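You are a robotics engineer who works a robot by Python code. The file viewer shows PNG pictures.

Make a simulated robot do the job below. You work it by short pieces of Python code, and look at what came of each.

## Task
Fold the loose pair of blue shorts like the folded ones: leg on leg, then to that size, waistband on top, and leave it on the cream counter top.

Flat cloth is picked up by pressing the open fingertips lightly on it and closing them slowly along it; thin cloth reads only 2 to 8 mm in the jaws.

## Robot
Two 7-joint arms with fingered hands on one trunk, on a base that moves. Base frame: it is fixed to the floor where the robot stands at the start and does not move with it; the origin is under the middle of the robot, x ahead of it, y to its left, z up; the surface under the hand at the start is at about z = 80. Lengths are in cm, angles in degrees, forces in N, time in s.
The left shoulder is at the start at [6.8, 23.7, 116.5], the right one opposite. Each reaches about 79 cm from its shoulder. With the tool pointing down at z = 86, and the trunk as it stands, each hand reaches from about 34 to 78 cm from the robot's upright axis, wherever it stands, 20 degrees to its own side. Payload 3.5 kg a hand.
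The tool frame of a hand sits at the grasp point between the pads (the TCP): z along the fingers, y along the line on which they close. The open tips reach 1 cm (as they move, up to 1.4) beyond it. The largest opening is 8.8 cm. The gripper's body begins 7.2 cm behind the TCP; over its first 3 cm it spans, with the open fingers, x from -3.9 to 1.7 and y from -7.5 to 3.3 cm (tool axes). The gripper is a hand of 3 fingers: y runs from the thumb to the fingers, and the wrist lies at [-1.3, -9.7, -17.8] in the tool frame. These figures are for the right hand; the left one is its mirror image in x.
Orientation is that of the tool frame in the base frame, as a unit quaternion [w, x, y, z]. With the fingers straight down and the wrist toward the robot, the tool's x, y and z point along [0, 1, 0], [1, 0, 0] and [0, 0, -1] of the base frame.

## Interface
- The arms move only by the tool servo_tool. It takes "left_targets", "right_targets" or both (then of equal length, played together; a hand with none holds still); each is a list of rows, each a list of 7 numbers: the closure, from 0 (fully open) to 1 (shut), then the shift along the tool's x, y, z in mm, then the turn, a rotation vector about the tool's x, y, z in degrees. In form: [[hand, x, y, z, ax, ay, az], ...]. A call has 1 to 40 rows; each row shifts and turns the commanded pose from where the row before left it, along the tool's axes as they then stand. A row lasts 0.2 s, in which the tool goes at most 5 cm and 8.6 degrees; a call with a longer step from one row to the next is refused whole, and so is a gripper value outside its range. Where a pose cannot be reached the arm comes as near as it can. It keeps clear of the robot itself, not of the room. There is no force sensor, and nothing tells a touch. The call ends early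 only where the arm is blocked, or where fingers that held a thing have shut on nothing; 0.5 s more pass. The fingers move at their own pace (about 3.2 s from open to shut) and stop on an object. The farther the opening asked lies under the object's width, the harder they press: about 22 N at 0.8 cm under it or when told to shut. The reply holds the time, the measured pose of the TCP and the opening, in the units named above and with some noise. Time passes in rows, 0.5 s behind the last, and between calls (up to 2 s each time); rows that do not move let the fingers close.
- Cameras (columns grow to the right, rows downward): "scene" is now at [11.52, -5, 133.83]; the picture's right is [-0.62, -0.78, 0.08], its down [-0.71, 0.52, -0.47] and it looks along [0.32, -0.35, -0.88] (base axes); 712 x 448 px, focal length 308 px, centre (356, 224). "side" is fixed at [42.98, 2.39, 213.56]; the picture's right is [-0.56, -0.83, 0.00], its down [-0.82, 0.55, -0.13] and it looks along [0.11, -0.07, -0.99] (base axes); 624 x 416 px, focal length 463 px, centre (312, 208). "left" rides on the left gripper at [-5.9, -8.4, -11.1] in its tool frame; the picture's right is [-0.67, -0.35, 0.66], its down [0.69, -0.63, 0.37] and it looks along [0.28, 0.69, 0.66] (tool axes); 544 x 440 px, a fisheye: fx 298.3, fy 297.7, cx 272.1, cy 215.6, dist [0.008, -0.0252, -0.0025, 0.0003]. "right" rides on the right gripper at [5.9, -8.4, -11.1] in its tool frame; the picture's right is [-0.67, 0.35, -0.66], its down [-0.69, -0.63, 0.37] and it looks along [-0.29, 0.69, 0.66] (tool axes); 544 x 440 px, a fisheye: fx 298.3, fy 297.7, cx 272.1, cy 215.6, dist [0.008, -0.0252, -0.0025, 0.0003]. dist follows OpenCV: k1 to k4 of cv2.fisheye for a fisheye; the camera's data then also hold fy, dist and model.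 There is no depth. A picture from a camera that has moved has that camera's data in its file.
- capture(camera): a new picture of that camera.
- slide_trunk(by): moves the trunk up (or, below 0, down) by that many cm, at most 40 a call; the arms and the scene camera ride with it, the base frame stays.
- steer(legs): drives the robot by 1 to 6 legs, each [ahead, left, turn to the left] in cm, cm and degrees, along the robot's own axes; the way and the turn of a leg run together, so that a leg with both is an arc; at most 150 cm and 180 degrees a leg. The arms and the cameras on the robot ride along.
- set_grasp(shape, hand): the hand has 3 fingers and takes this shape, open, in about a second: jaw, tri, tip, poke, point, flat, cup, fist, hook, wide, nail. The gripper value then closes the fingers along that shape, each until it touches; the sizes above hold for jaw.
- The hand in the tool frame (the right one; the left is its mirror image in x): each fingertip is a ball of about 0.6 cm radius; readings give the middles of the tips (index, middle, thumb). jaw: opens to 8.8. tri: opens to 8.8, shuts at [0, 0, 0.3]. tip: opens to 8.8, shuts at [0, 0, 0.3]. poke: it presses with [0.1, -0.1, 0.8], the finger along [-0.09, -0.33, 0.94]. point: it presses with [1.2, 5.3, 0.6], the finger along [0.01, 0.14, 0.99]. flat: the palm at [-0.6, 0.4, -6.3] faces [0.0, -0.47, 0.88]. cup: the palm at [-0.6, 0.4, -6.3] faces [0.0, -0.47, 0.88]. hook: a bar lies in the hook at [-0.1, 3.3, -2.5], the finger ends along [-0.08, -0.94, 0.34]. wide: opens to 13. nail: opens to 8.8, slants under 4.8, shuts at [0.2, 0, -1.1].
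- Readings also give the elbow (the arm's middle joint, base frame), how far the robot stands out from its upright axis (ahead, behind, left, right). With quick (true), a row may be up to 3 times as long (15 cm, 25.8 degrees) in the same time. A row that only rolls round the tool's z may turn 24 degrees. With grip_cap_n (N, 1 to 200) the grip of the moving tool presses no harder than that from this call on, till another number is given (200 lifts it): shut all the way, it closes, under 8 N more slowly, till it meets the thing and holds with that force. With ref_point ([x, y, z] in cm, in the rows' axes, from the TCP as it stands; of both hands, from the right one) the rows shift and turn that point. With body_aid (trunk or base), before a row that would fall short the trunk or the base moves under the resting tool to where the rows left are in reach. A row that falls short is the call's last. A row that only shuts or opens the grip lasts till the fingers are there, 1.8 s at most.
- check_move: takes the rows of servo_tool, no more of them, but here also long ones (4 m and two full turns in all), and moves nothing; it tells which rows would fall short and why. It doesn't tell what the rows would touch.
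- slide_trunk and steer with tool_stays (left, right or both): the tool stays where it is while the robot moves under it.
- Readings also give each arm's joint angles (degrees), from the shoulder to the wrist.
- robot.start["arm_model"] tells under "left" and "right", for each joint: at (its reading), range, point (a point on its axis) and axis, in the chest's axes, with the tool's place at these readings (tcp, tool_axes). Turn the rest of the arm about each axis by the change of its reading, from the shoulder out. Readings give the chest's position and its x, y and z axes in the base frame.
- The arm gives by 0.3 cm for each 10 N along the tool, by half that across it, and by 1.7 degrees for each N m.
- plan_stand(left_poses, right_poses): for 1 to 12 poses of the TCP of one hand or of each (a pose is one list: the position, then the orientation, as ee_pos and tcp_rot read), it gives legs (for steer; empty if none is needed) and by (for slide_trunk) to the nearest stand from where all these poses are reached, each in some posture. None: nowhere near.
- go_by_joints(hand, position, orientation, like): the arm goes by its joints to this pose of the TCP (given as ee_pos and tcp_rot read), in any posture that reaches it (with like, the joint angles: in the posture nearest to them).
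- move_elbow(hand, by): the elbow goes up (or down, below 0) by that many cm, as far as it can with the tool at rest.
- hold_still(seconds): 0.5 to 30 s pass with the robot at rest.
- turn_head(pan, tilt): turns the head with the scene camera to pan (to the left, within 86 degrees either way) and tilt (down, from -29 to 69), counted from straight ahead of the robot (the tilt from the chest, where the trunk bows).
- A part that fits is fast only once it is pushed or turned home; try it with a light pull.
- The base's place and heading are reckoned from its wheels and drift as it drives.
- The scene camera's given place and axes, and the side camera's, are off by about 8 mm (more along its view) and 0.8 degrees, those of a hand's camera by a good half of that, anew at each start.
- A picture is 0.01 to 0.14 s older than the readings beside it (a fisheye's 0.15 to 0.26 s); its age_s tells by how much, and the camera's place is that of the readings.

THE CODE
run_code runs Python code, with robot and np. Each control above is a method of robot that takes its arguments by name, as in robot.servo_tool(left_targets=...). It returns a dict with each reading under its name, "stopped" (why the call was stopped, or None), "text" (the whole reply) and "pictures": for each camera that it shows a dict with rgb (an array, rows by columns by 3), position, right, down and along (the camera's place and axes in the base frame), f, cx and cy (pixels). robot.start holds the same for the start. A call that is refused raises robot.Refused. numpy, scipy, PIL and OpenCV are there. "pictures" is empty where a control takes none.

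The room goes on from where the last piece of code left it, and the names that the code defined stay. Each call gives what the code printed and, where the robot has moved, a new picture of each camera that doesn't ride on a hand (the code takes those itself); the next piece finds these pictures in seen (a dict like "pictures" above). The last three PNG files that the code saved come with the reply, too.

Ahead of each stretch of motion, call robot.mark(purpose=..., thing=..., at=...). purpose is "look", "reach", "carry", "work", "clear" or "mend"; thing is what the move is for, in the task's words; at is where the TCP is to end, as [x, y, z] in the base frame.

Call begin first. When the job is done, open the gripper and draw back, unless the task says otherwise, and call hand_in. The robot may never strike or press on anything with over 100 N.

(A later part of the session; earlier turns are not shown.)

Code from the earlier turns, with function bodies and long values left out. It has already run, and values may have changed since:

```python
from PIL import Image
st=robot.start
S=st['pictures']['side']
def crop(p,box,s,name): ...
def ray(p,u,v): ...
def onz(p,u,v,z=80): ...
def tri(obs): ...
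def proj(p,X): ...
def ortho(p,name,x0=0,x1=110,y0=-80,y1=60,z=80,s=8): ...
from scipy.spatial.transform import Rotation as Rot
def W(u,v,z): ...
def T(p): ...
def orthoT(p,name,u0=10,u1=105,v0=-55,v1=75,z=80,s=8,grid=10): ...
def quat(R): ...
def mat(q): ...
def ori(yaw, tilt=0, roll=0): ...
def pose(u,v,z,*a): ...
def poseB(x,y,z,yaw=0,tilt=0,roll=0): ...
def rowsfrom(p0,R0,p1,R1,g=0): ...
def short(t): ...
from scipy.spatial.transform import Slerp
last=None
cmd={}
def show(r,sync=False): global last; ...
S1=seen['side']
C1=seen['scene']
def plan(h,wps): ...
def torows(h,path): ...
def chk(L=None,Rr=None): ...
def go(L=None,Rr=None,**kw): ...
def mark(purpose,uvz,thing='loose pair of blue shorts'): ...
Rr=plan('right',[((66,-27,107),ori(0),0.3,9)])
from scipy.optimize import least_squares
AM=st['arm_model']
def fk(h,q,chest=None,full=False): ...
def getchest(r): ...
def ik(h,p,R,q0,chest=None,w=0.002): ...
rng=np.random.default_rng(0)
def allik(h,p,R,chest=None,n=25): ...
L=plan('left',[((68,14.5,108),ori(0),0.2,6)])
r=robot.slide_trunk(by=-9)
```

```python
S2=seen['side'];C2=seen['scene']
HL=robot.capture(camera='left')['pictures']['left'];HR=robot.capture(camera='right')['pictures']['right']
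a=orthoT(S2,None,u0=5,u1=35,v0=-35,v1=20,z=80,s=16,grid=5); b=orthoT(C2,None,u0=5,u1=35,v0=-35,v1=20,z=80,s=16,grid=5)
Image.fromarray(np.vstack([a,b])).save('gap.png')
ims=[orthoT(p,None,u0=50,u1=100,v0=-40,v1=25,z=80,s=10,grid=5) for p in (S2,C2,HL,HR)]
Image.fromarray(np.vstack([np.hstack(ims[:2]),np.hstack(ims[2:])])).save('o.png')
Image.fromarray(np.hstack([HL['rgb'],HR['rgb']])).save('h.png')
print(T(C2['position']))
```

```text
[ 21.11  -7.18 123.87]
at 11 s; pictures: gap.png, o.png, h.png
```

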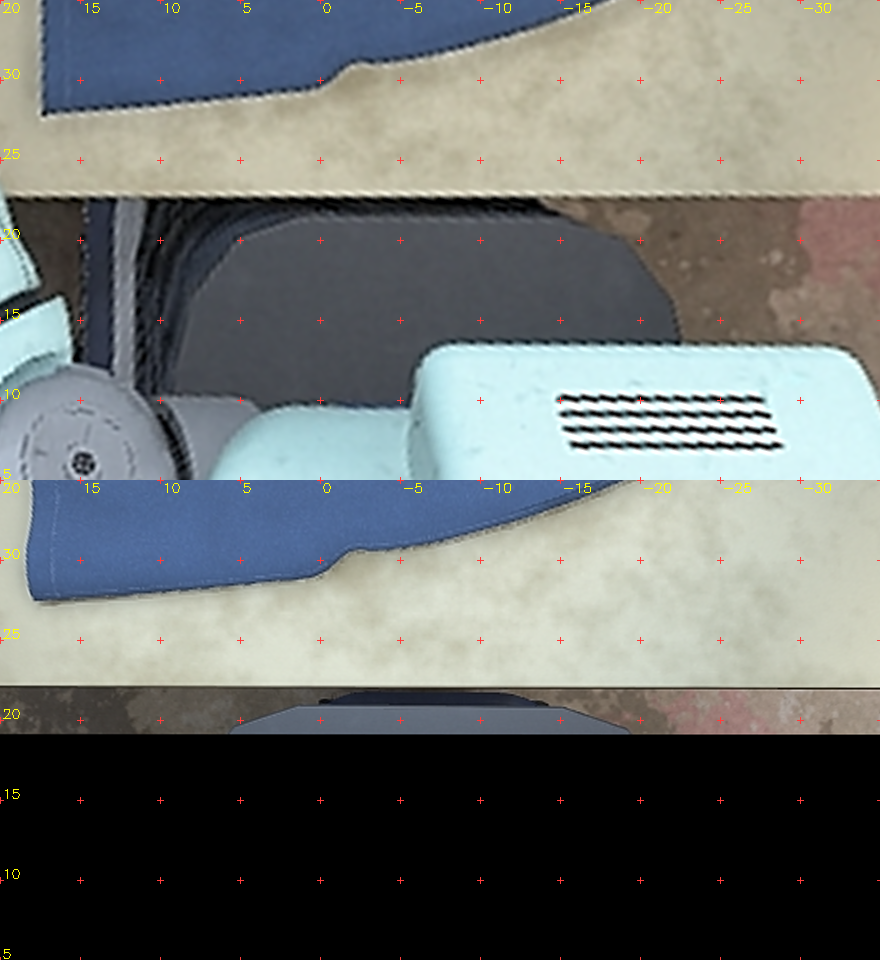

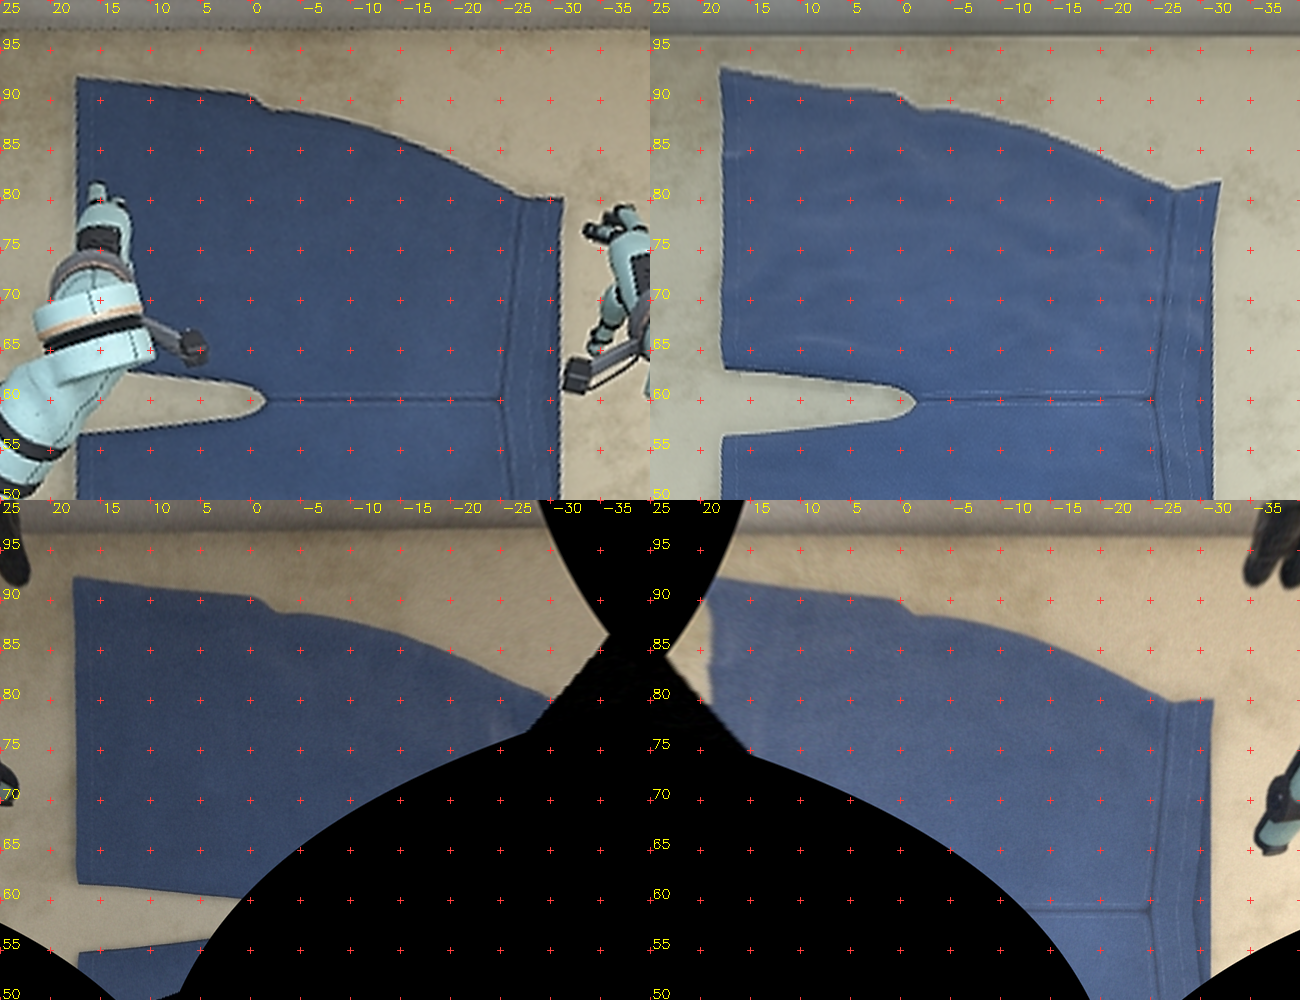

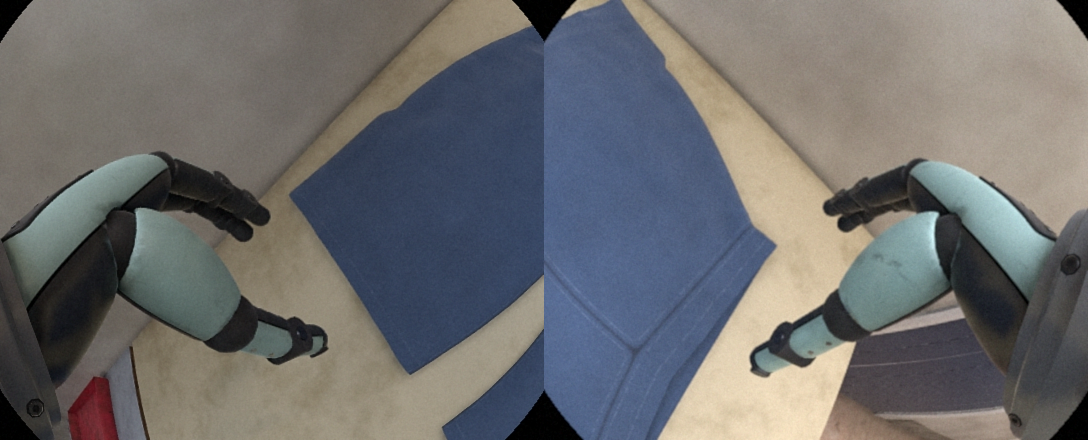

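```python
mark('reach',(31.9,15,81.2))
r=robot.steer(legs=[[-22,0,0]]); show(r,True)
L=plan('left',[((33,15,88),ori(0),0.33,7),((32,15,85),ori(0),0.33,3)])
Rr=plan('right',[((44,-28.7,88),ori(0),0.33,7),((44,-28.7,85),ori(0),0.33,3)])
chk(L,Rr)
```

```text
t 13.1 stopped None base [-23.51, 0.93, -20.0] uv [-22.4   -7.21] trunk [-14.6, 30.9]
  left uvz [45.42 14.77 99.2 ] err [0. 0. 0.] [0. 0. 0.] w 6.91 tips [[-0.51, 4.02, 0.32], [0.88, 4.03, 0.34], [-0.01, -4.16, 0.18]]
     q [81.0, 45.2, -24.8, 81.7, 84.3, -116.4, 71.1] elbow [ 15.18  29.51 101.8 ]
  right uvz [ 43.65 -26.8   98.98] err [0. 0. 0.] [0. 0. 0.] w 8.76 tips [[0.48, 4.93, 0.16], [-0.9, 5.04, 0.32], [0.03, -5.03, 0.1]]
     q [84.3, 52.0, -36.6, 87.8, 90.1, -110.6, 78.0] elbow [ 14.58 -45.67 104.4 ]
  chest [-17.35  -7.1  106.21] pitch 14.7 out [74.0, 25.0, 44.0, 46.0]
left_targets 10 max step mm 23.9 deg 0.0
right_targets 10 max step mm 15.9 deg 0.0
every row is in reach
left fingertips at the last pose, as now bent (base frame): [[38.9, 1.2, 84.7], [39.4, 2.6, 84.7], [31.3, 4.6, 84.8]]
right fingertips at the last pose, as now bent (base frame): [[36.2, -43.2, 84.8], [35.9, -44.6, 84.7], [26.8, -40.3, 84.9]]
at 13 s; pictures: scene, side
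```

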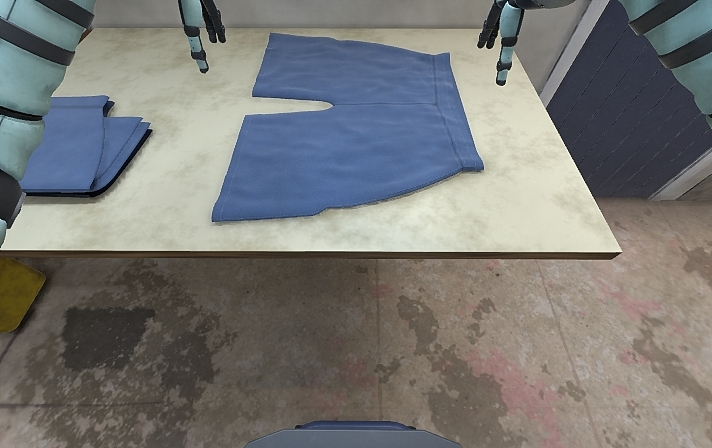

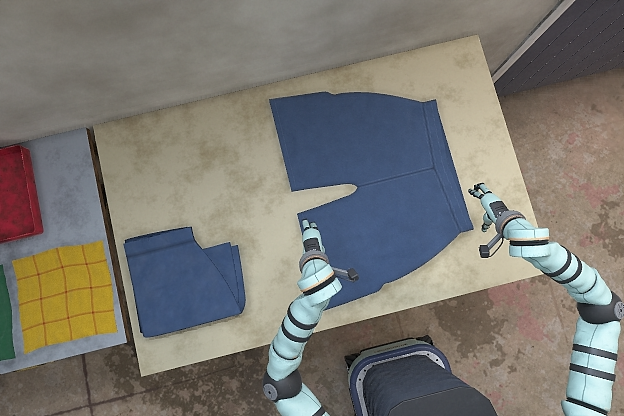

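```python
r=go(L,Rr)
def hands(name='h.png',s=1.3):
    global HL,HR
    HL=robot.capture(camera='left')['pictures']['left'];HR=robot.capture(camera='right')['pictures']['right']
    im=Image.fromarray(np.hstack([HL['rgb'],HR['rgb']])); im.resize((int(im.width*s),int(im.height*s)),Image.BICUBIC).save(name)
hands()
S3=robot.capture(camera='side')['pictures']['side'];C3=robot.capture(camera='scene')['pictures']['scene']
a=[orthoT(p,None,u0=20,u1=48,v0=0,v1=25,z=80.3,s=16,grid=5) for p in (S1,C3,HL)]
b=[orthoT(p,None,u0=30,u1=58,v0=-40,v1=-15,z=80.3,s=16,grid=5) for p in (S1,C3,HR)]
Image.fromarray(np.vstack([np.hstack(a),np.hstack(b)])).save('o.png')
```

```text
t 15.7 stopped None base [-23.5, 0.93, -20.0] uv [-22.39  -7.2 ] trunk [-14.6, 30.9]
  left uvz [31.91 15.05 85.04] err [-0.09  0.05  0.04] [ 0.09  0.07 -0.15] w 5.83 tips [[-0.55, 3.5, 0.27], [0.88, 3.6, 0.21], [0.0, -3.58, 0.32]]
     q [49.7, 54.2, -24.6, 120.2, 77.0, -112.2, 87.6] elbow [ 5.4  37.33 92.4 ]
  right uvz [ 43.95 -28.66  85.01] err [-0.05  0.04  0.01] [ 0.09  0.07 -0.15] w 6.14 tips [[0.5, 3.61, 0.3], [-0.86, 3.46, 0.29], [0.03, -3.55, 0.31]]
     q [67.8, 50.2, -38.0, 89.5, 72.2, -92.1, 70.4] elbow [ 11.75 -47.24  96.8 ]
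  chest [-17.39  -7.09 106.17] pitch 14.7 out [72.0, 25.0, 52.0, 48.0]
at 16 s; pictures: scene, side, h.png, o.png
```

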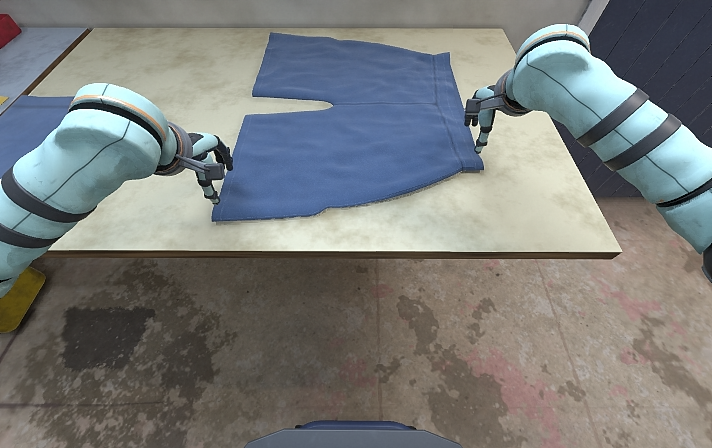

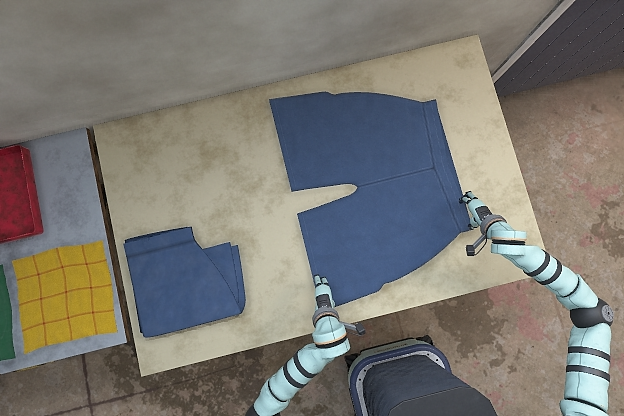

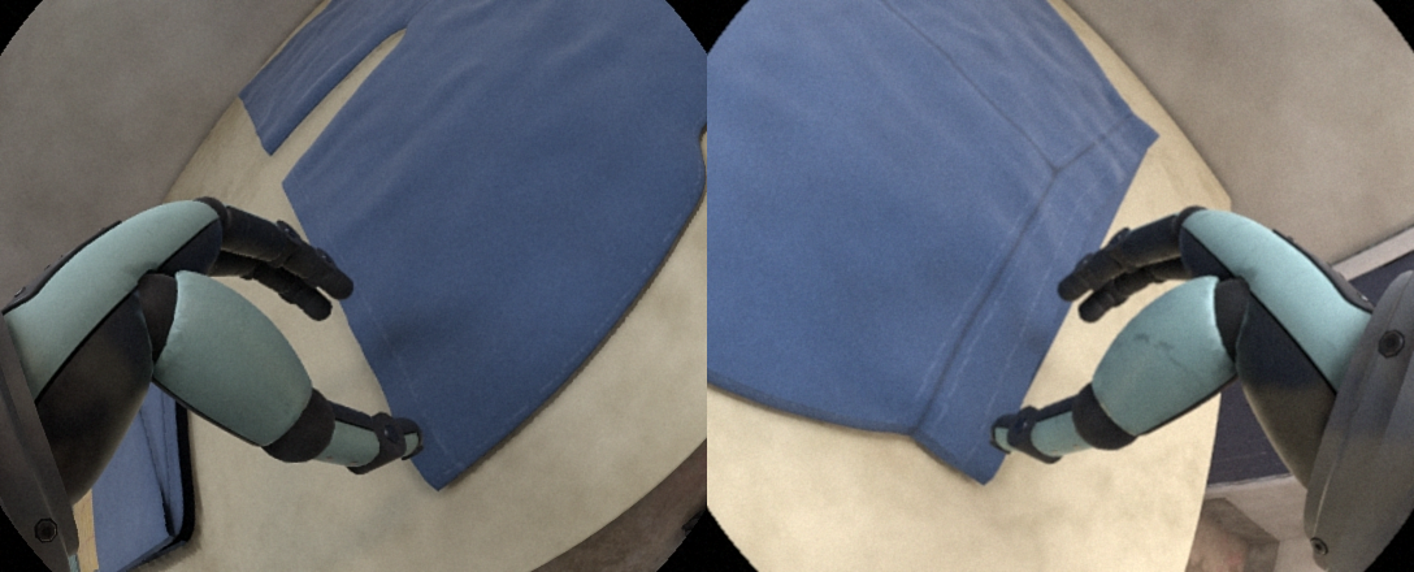

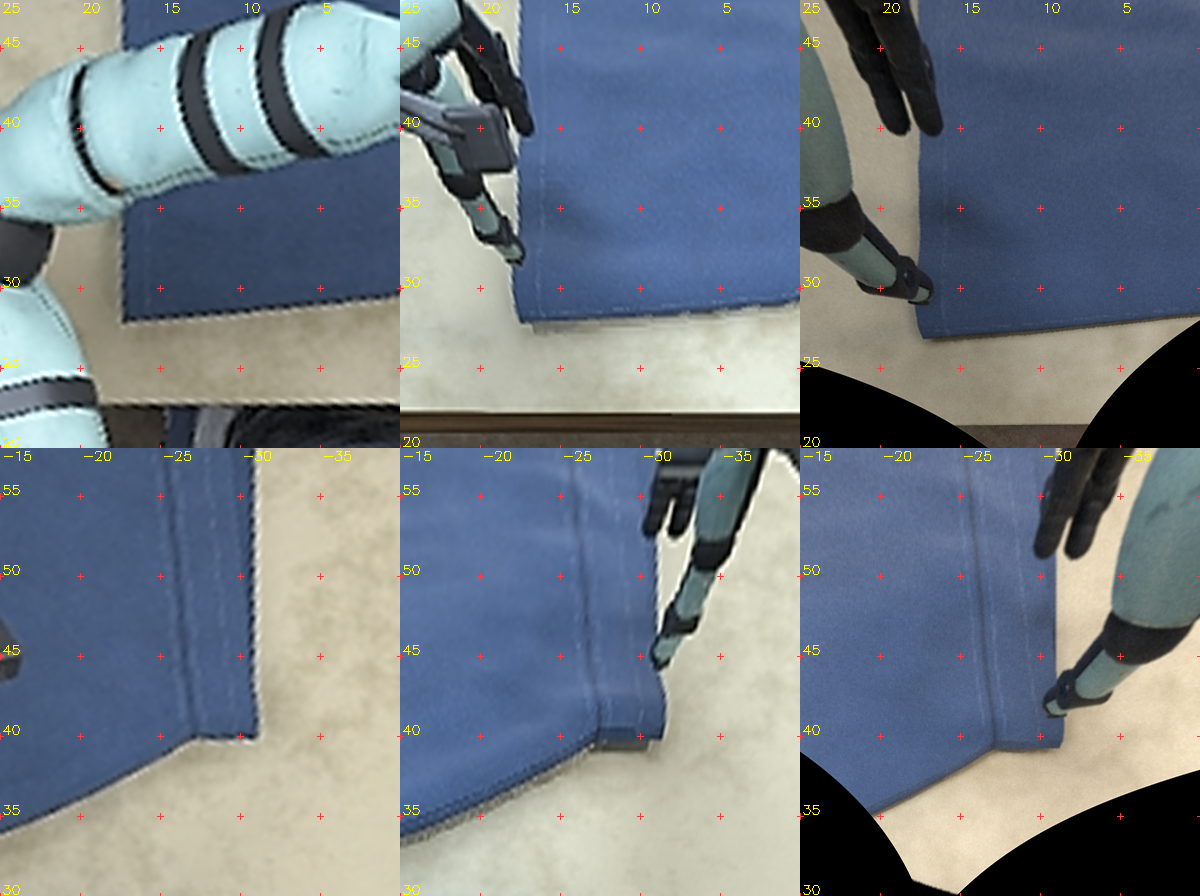

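```python
crop(HL,(240,230,460,420),5,'a.png'); crop(HR,(90,230,310,420),5,'b.png')
print(tri([(HL,439/1.3,490/1.3),(S,250+286/4-.5,70+967/4-.5)]))
for h,H in (('left',HL),('right',HR)):
    p=np.array(last[h+'_ee_pos']);R=mat(last[h+'_tcp_rot'])
    print(h,[proj(H,p+R@np.array(t)) for t in last[h+'_fingertips']],T(H['position']))
crop(C3,(190,120,510,270),4,'c.png')
```

```text
(array([31.75,  7.03, 79.34]), [np.float64(0.4292492569297439), np.float64(0.4292492569297405)])
left [array([266.61, 221.96]), array([249.52, 236.74]), array([312.63, 331.79])] [23.52  9.06 96.15]
right [array([277.36, 220.16]), array([291.8 , 237.23]), array([229.97, 329.37])] [ 35.51 -22.86  96.14]
at 16 s; pictures: a.png, b.png, c.png
```

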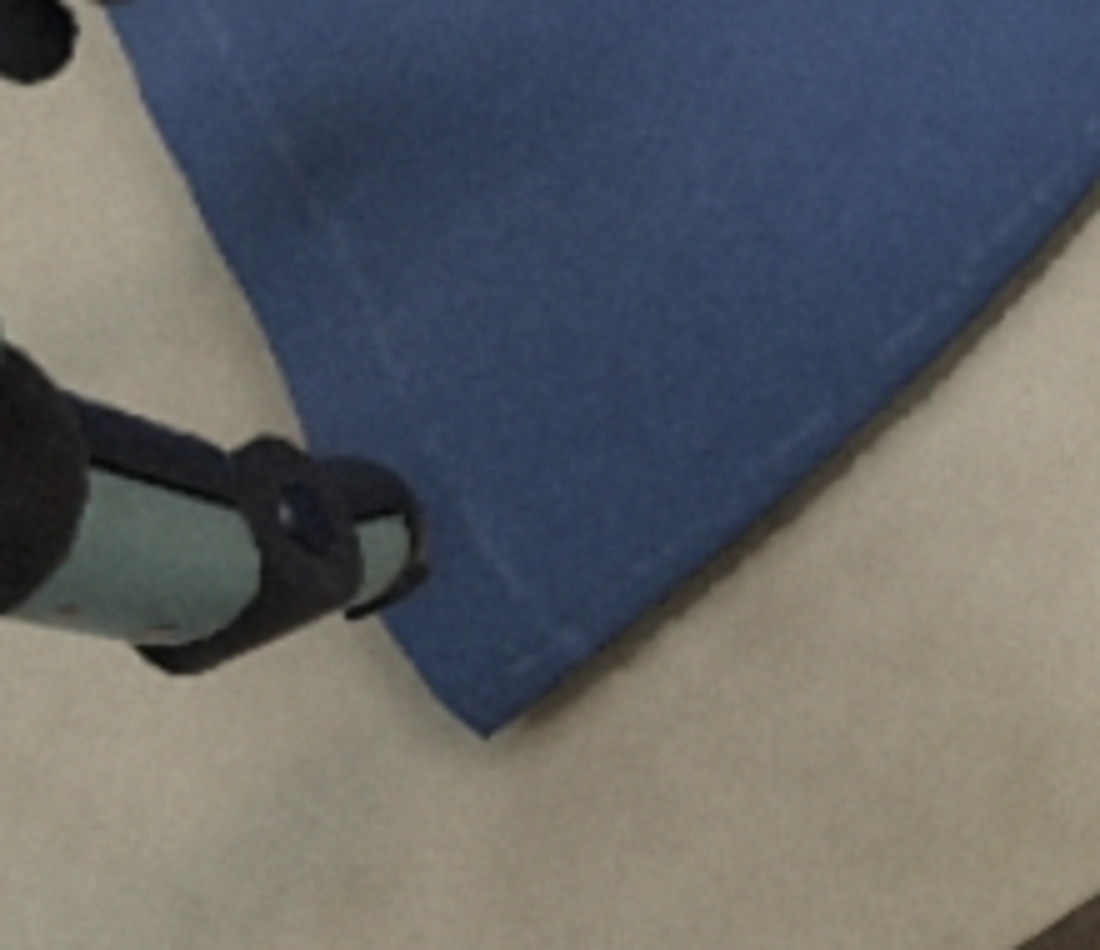

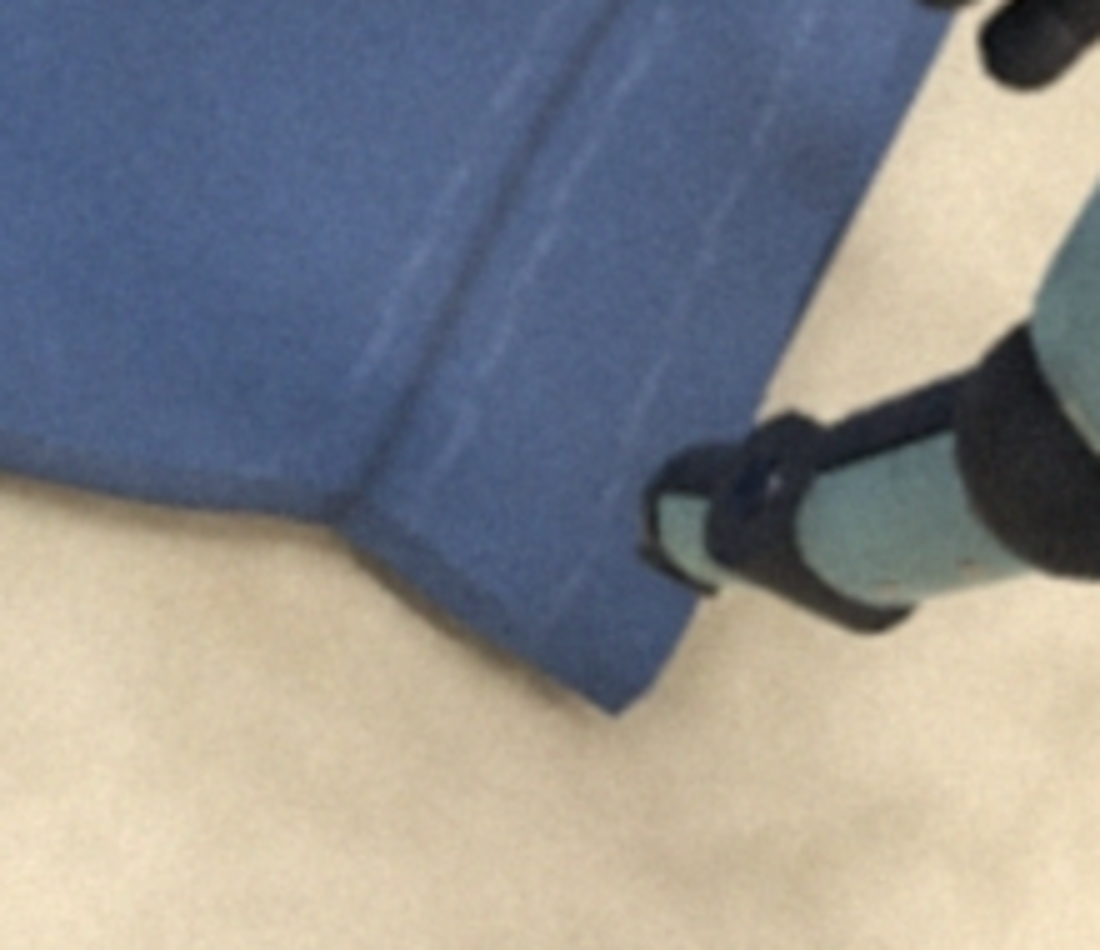

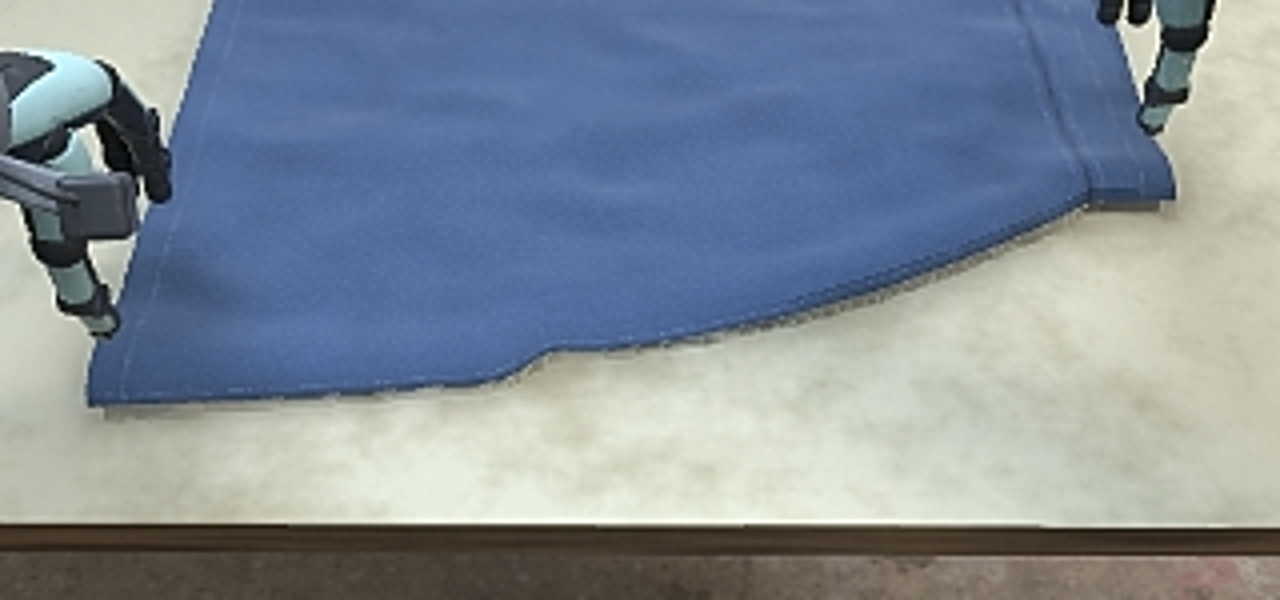

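```python
RL=ori(0,3);RR=ori(0,3)
uL,vL,uR,vR=28.5,14.8,40.6,-28.6
L=plan('left',[((uL,vL,83),RL,0.33,3),((uL,vL,81.6),RL,0.33,3),((uL,vL,81.6),RL,0.33,1)])
Rr=plan('right',[((uR,vR,83),RR,0.33,3),((uR,vR,81.6),RR,0.33,3),((uR,vR,81.6),RR,0.33,1)])
r=go(L,Rr)
r=go(plan('left',[((uL,vL,81.15),RL,0.33,2)]),plan('right',[((uR,vR,81.15),RR,0.33,2)]))
hands()
```

```text
t 17.5 stopped None base [-23.5, 0.93, -20.0] uv [-22.39  -7.2 ] trunk [-14.6, 30.9]
  left uvz [28.47 14.8  81.58] err [-0.03  0.   -0.02] [ 0.2   0.   -0.06] w 5.83 tips [[-0.55, 3.5, 0.27], [0.88, 3.6, 0.21], [0.0, -3.58, 0.32]]
     q [40.5, 54.6, -25.5, 128.3, 66.6, -107.8, 89.1] elbow [ 1.92 38.4  90.1 ]
  right uvz [ 40.57 -28.57  81.54] err [-0.03  0.03 -0.06] [ 0.14  0.1  -0.21] w 6.14 tips [[0.5, 3.61, 0.3], [-0.86, 3.46, 0.29], [0.03, -3.55, 0.31]]
     q [59.5, 52.7, -38.3, 100.0, 64.6, -88.9, 75.8] elbow [  9.03 -49.41  94.4 ]
  chest [-17.42  -7.1  106.17] pitch 14.6 out [69.0, 25.0, 53.0, 50.0]
t 18.3 stopped None base [-23.5, 0.93, -20.0] uv [-22.39  -7.2 ] trunk [-14.6, 30.9]
  left uvz [28.45 14.83 81.19] err [-0.05  0.03  0.04] [ 0.2   0.   -0.06] w 5.83 tips [[-0.55, 3.5, 0.27], [0.88, 3.6, 0.21], [0.0, -3.58, 0.32]]
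     q [40.0, 54.4, -25.7, 128.0, 65.7, -107.0, 88.6] elbow [ 1.73 38.33 89.9 ]
  right uvz [ 40.56 -28.56  81.18] err [-0.04  0.04  0.03] [ 0.14  0.1  -0.21] w 6.14 tips [[0.5, 3.61, 0.3], [-0.86, 3.46, 0.29], [0.03, -3.55, 0.31]]
     q [59.2, 52.5, -38.5, 99.7, 64.0, -88.4, 75.6] elbow [  8.9  -49.35  94.3 ]
  chest [-17.45  -7.09 106.18] pitch 14.6 out [69.0, 25.0, 53.0, 50.0]
at 18 s; pictures: scene, side, h.png
```

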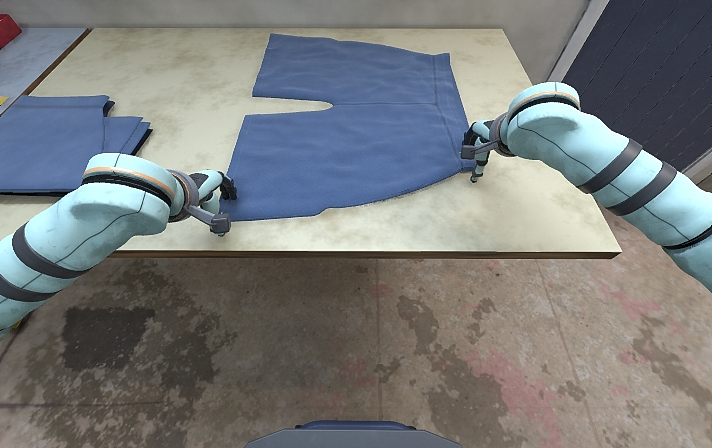

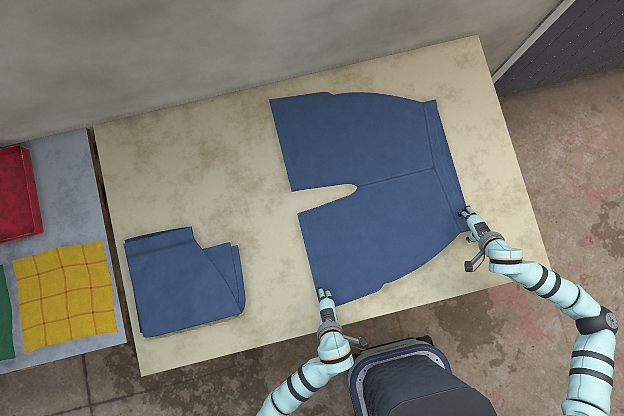

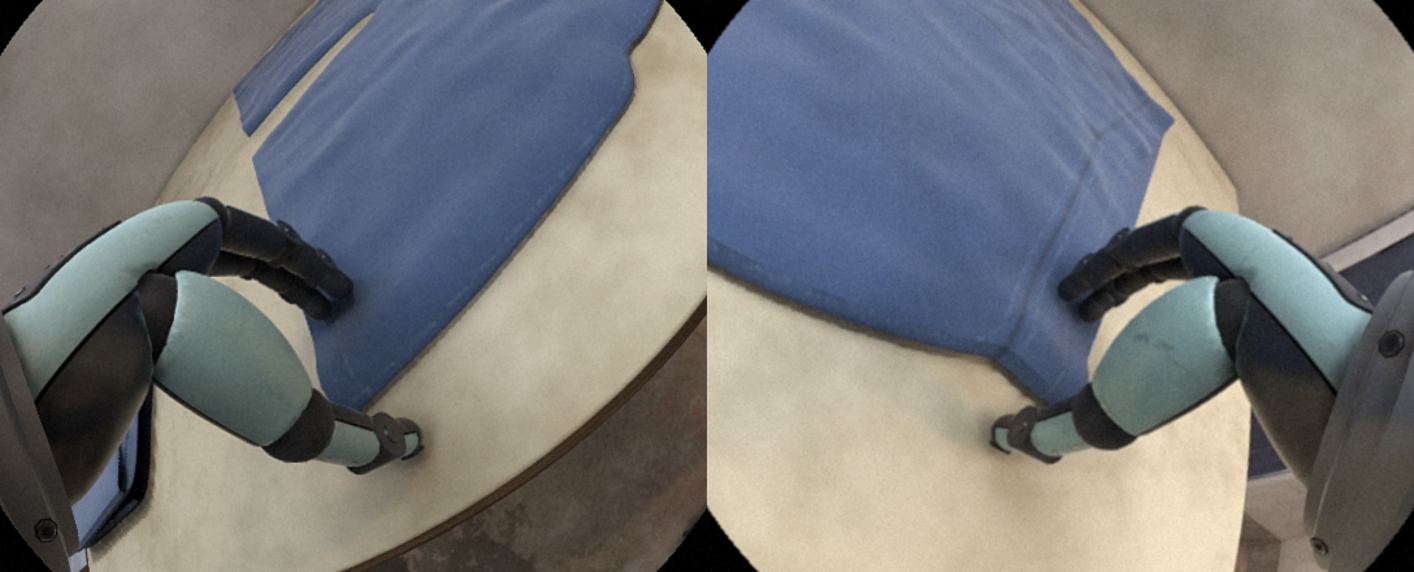

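```python
r=go(plan('left',[((uL,vL,80.85),RL,0.33,2)]),plan('right',[((uR,vR,80.85),RR,0.33,2)]))
hands()
crop(HL,(200,170,400,380),4,'a.png'); crop(HR,(150,170,350,380),4,'b.png')
```

```text
t 19.2 stopped None base [-23.5, 0.93, -20.0] uv [-22.39  -7.2 ] trunk [-14.6, 30.9]
  left uvz [28.43 14.85 81.09] err [-0.07  0.05  0.24] [ 0.36 -0.02 -0.06] w 5.78 tips [[-0.55, 3.5, 0.27], [0.88, 3.6, 0.21], [0.01, -3.62, 0.19]]
     q [39.9, 54.3, -25.8, 127.7, 65.6, -106.8, 88.3] elbow [ 1.73 38.33 89.9 ]
  right uvz [ 40.57 -28.56  81.15] err [-0.03  0.04  0.3 ] [ 0.14  0.1  -0.21] w 6.02 tips [[0.5, 3.61, 0.3], [-0.86, 3.46, 0.29], [0.03, -3.55, 0.31]]
     q [59.3, 52.3, -38.5, 99.3, 64.0, -88.2, 75.4] elbow [  8.96 -49.22  94.2 ]
  chest [-17.56  -7.09 106.21] pitch 14.6 out [69.0, 25.0, 53.0, 50.0]
at 19 s; pictures: scene, side, h.png, a.png, b.png
```

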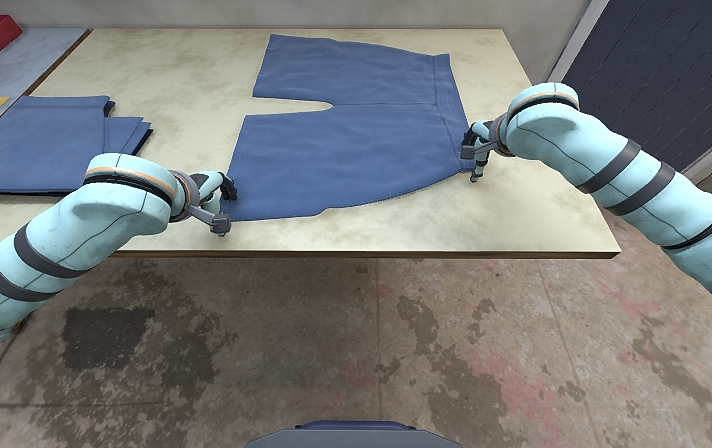

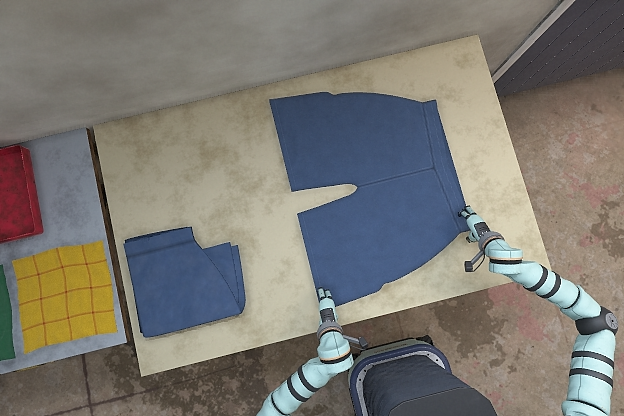

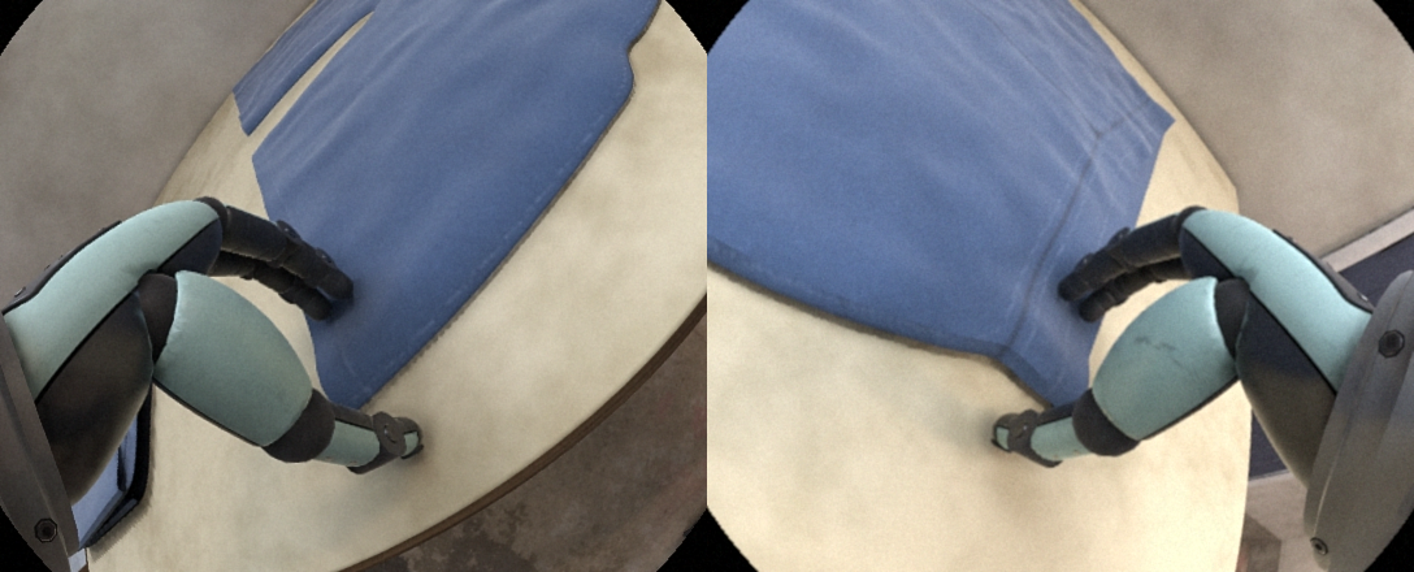

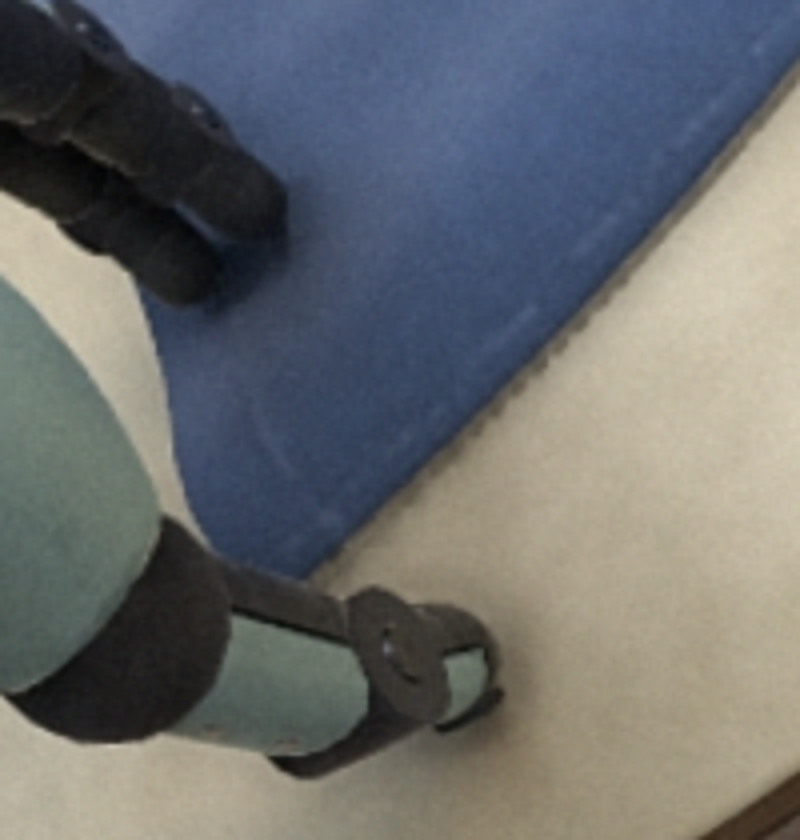

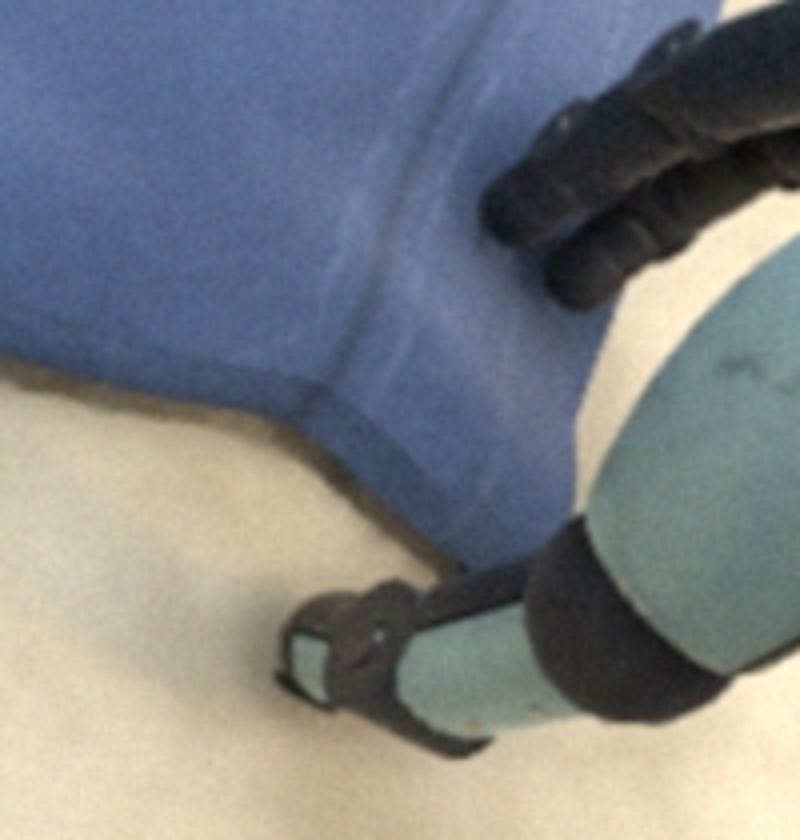

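```python
mark('work',(uL+2.4,vL,81.1))
L=plan('left',[((uL+0.15,vL,81.02),RL,0.37,1),((uL+2.4,vL,81.1),RL,1.0,15),((uL+2.4,vL,81.1),RL,1.0,3)])
Rr=plan('right',[((uR+0.15,vR,81.04),RR,0.37,1),((uR+2.4,vR,81.12),RR,1.0,15),((uR+2.4,vR,81.12),RR,1.0,3)])
r=go(L,Rr)
hands()
crop(HL,(180,150,400,380),4,'a.png'); crop(HR,(150,150,370,380),4,'b.png')
```

```text
t 23.5 stopped None base [-23.5, 0.93, -20.0] uv [-22.39  -7.2 ] trunk [-14.6, 30.9]
  left uvz [30.87 14.85 81.21] err [-0.03  0.05  0.11] [-0.12  0.06 -0.05] w 0.0 tips [[-0.61, 0.33, 0.4], [0.82, -0.04, 0.4], [0.11, -0.12, 0.27]]
     q [42.6, 52.8, -26.2, 122.8, 64.7, -104.5, 85.0] elbow [ 2.96 37.61 89.9 ]
  right uvz [ 42.89 -28.51  81.22] err [-0.11  0.09  0.1 ] [ 0.14  0.1  -0.21] w 0.77 tips [[0.05, 0.92, 0.2], [-0.97, 0.81, 0.12], [-0.15, -0.29, 0.04]]
     q [61.8, 50.1, -38.8, 93.2, 63.5, -86.0, 71.6] elbow [ 10.13 -48.05  94.4 ]
  chest [-17.47  -7.08 106.18] pitch 14.6 out [70.0, 25.0, 52.0, 49.0]
at 24 s; pictures: scene, side, h.png, a.png, b.png
```

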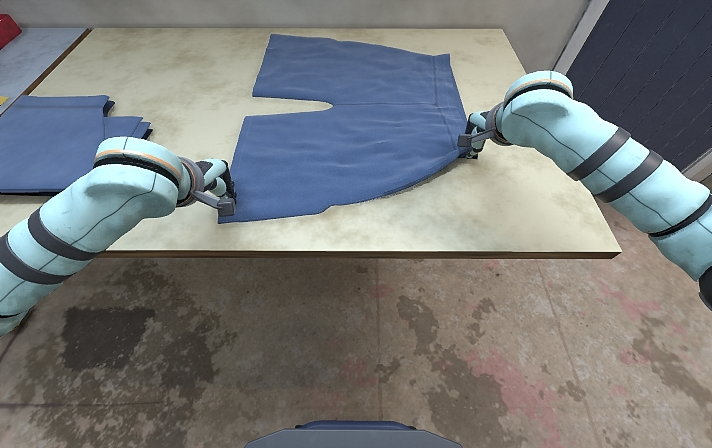

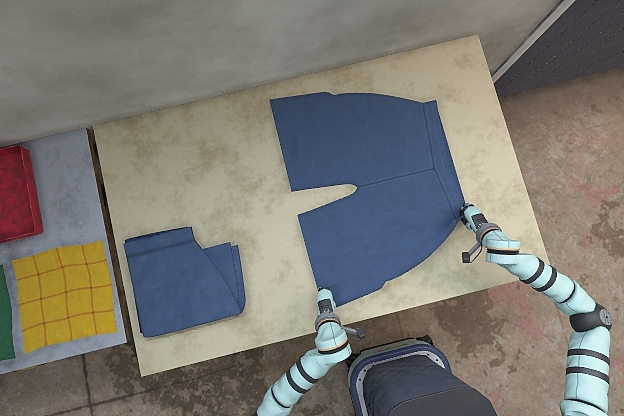

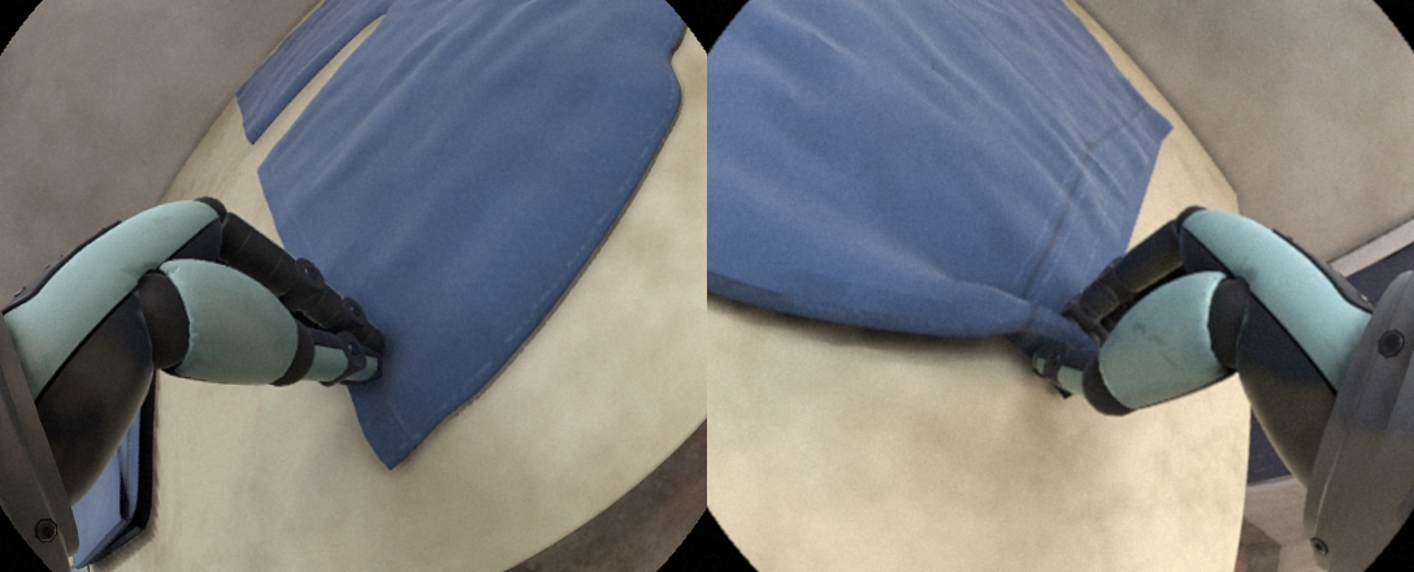

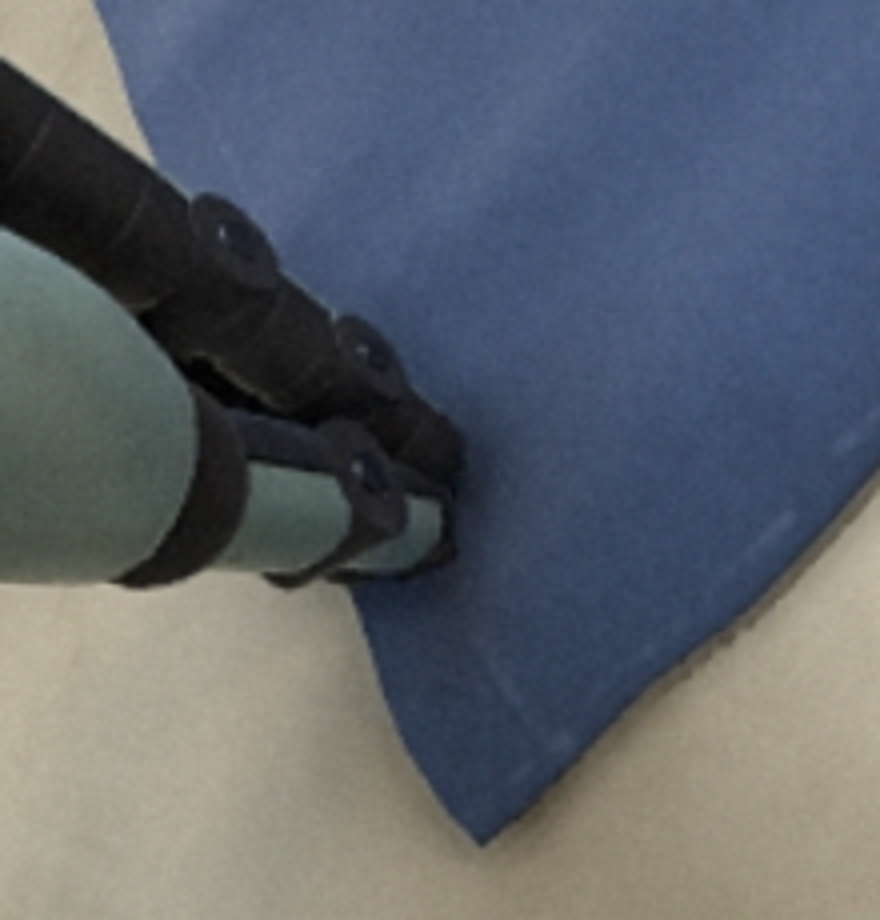

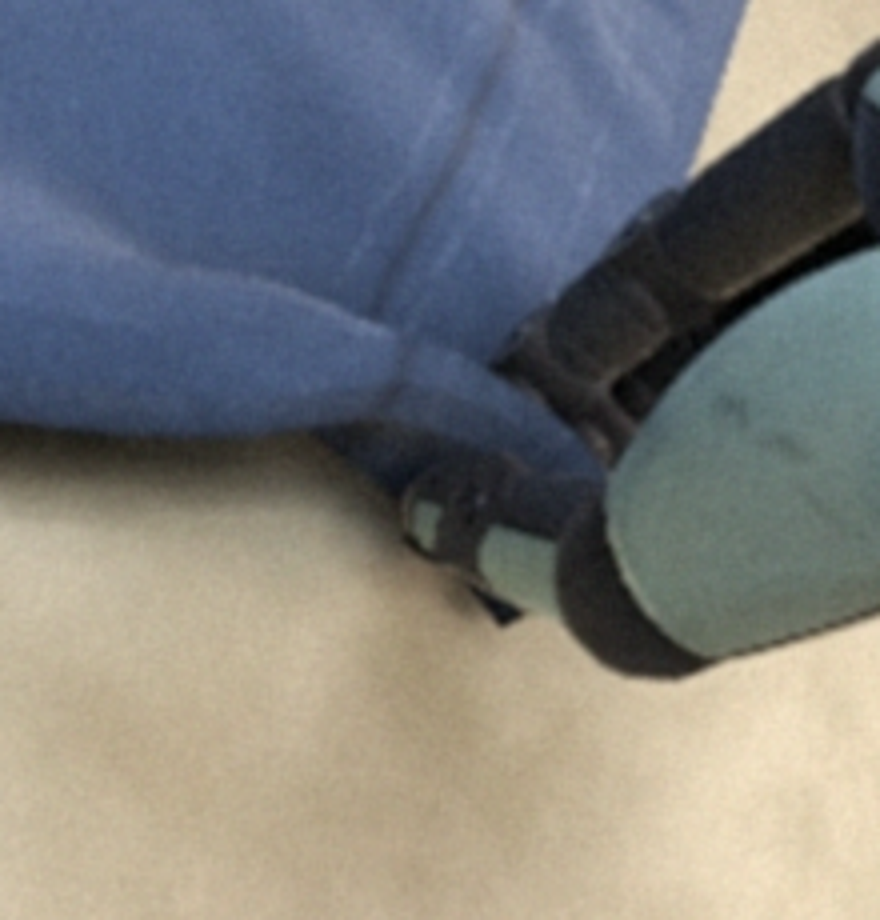

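```python
mark('mend',(29.6,15,81.1))
RL=ori(0,3.5)
L=plan('left',[((30.9,14.8,83.2),RL,1.0,2),((29.6,15,83.4),RL,0.1,13),((29.6,15,83.4),RL,0.1,2)])
r=go(L)
hands()
orthoT(HL,'o.png',u0=20,u1=45,v0=-3,v1=25,z=80.7,s=30,grid=2)
crop(HL,(200,170,480,400),4,'a.png')
```

```text
t 27.4 stopped None base [-23.5, 0.93, -20.0] uv [-22.39  -7.2 ] trunk [-14.6, 30.9]
  left uvz [29.53 15.12 83.49] err [-0.07  0.12  0.09] [ 0.04 -0.04 -0.06] w 8.02 tips [[-0.48, 4.54, 0.33], [0.79, 4.49, 0.31], [0.0, -4.6, 0.31]]
     q [42.8, 54.7, -23.7, 127.1, 69.6, -109.1, 88.3] elbow [ 2.81 38.3  90.8 ]
  right uvz [ 42.91 -28.52  81.23] err [-0.09  0.08  0.11] [ 0.14  0.1  -0.21] w 0.67 tips [[0.12, 0.79, 0.21], [-0.91, 0.7, 0.12], [-0.13, -0.3, 0.15]]
     q [61.8, 50.1, -38.8, 93.2, 63.5, -86.0, 71.6] elbow [ 10.13 -48.05  94.4 ]
  chest [-17.46  -7.07 106.19] pitch 14.6 out [69.0, 25.0, 53.0, 49.0]
at 27 s; pictures: scene, side, h.png, o.png, a.png
```

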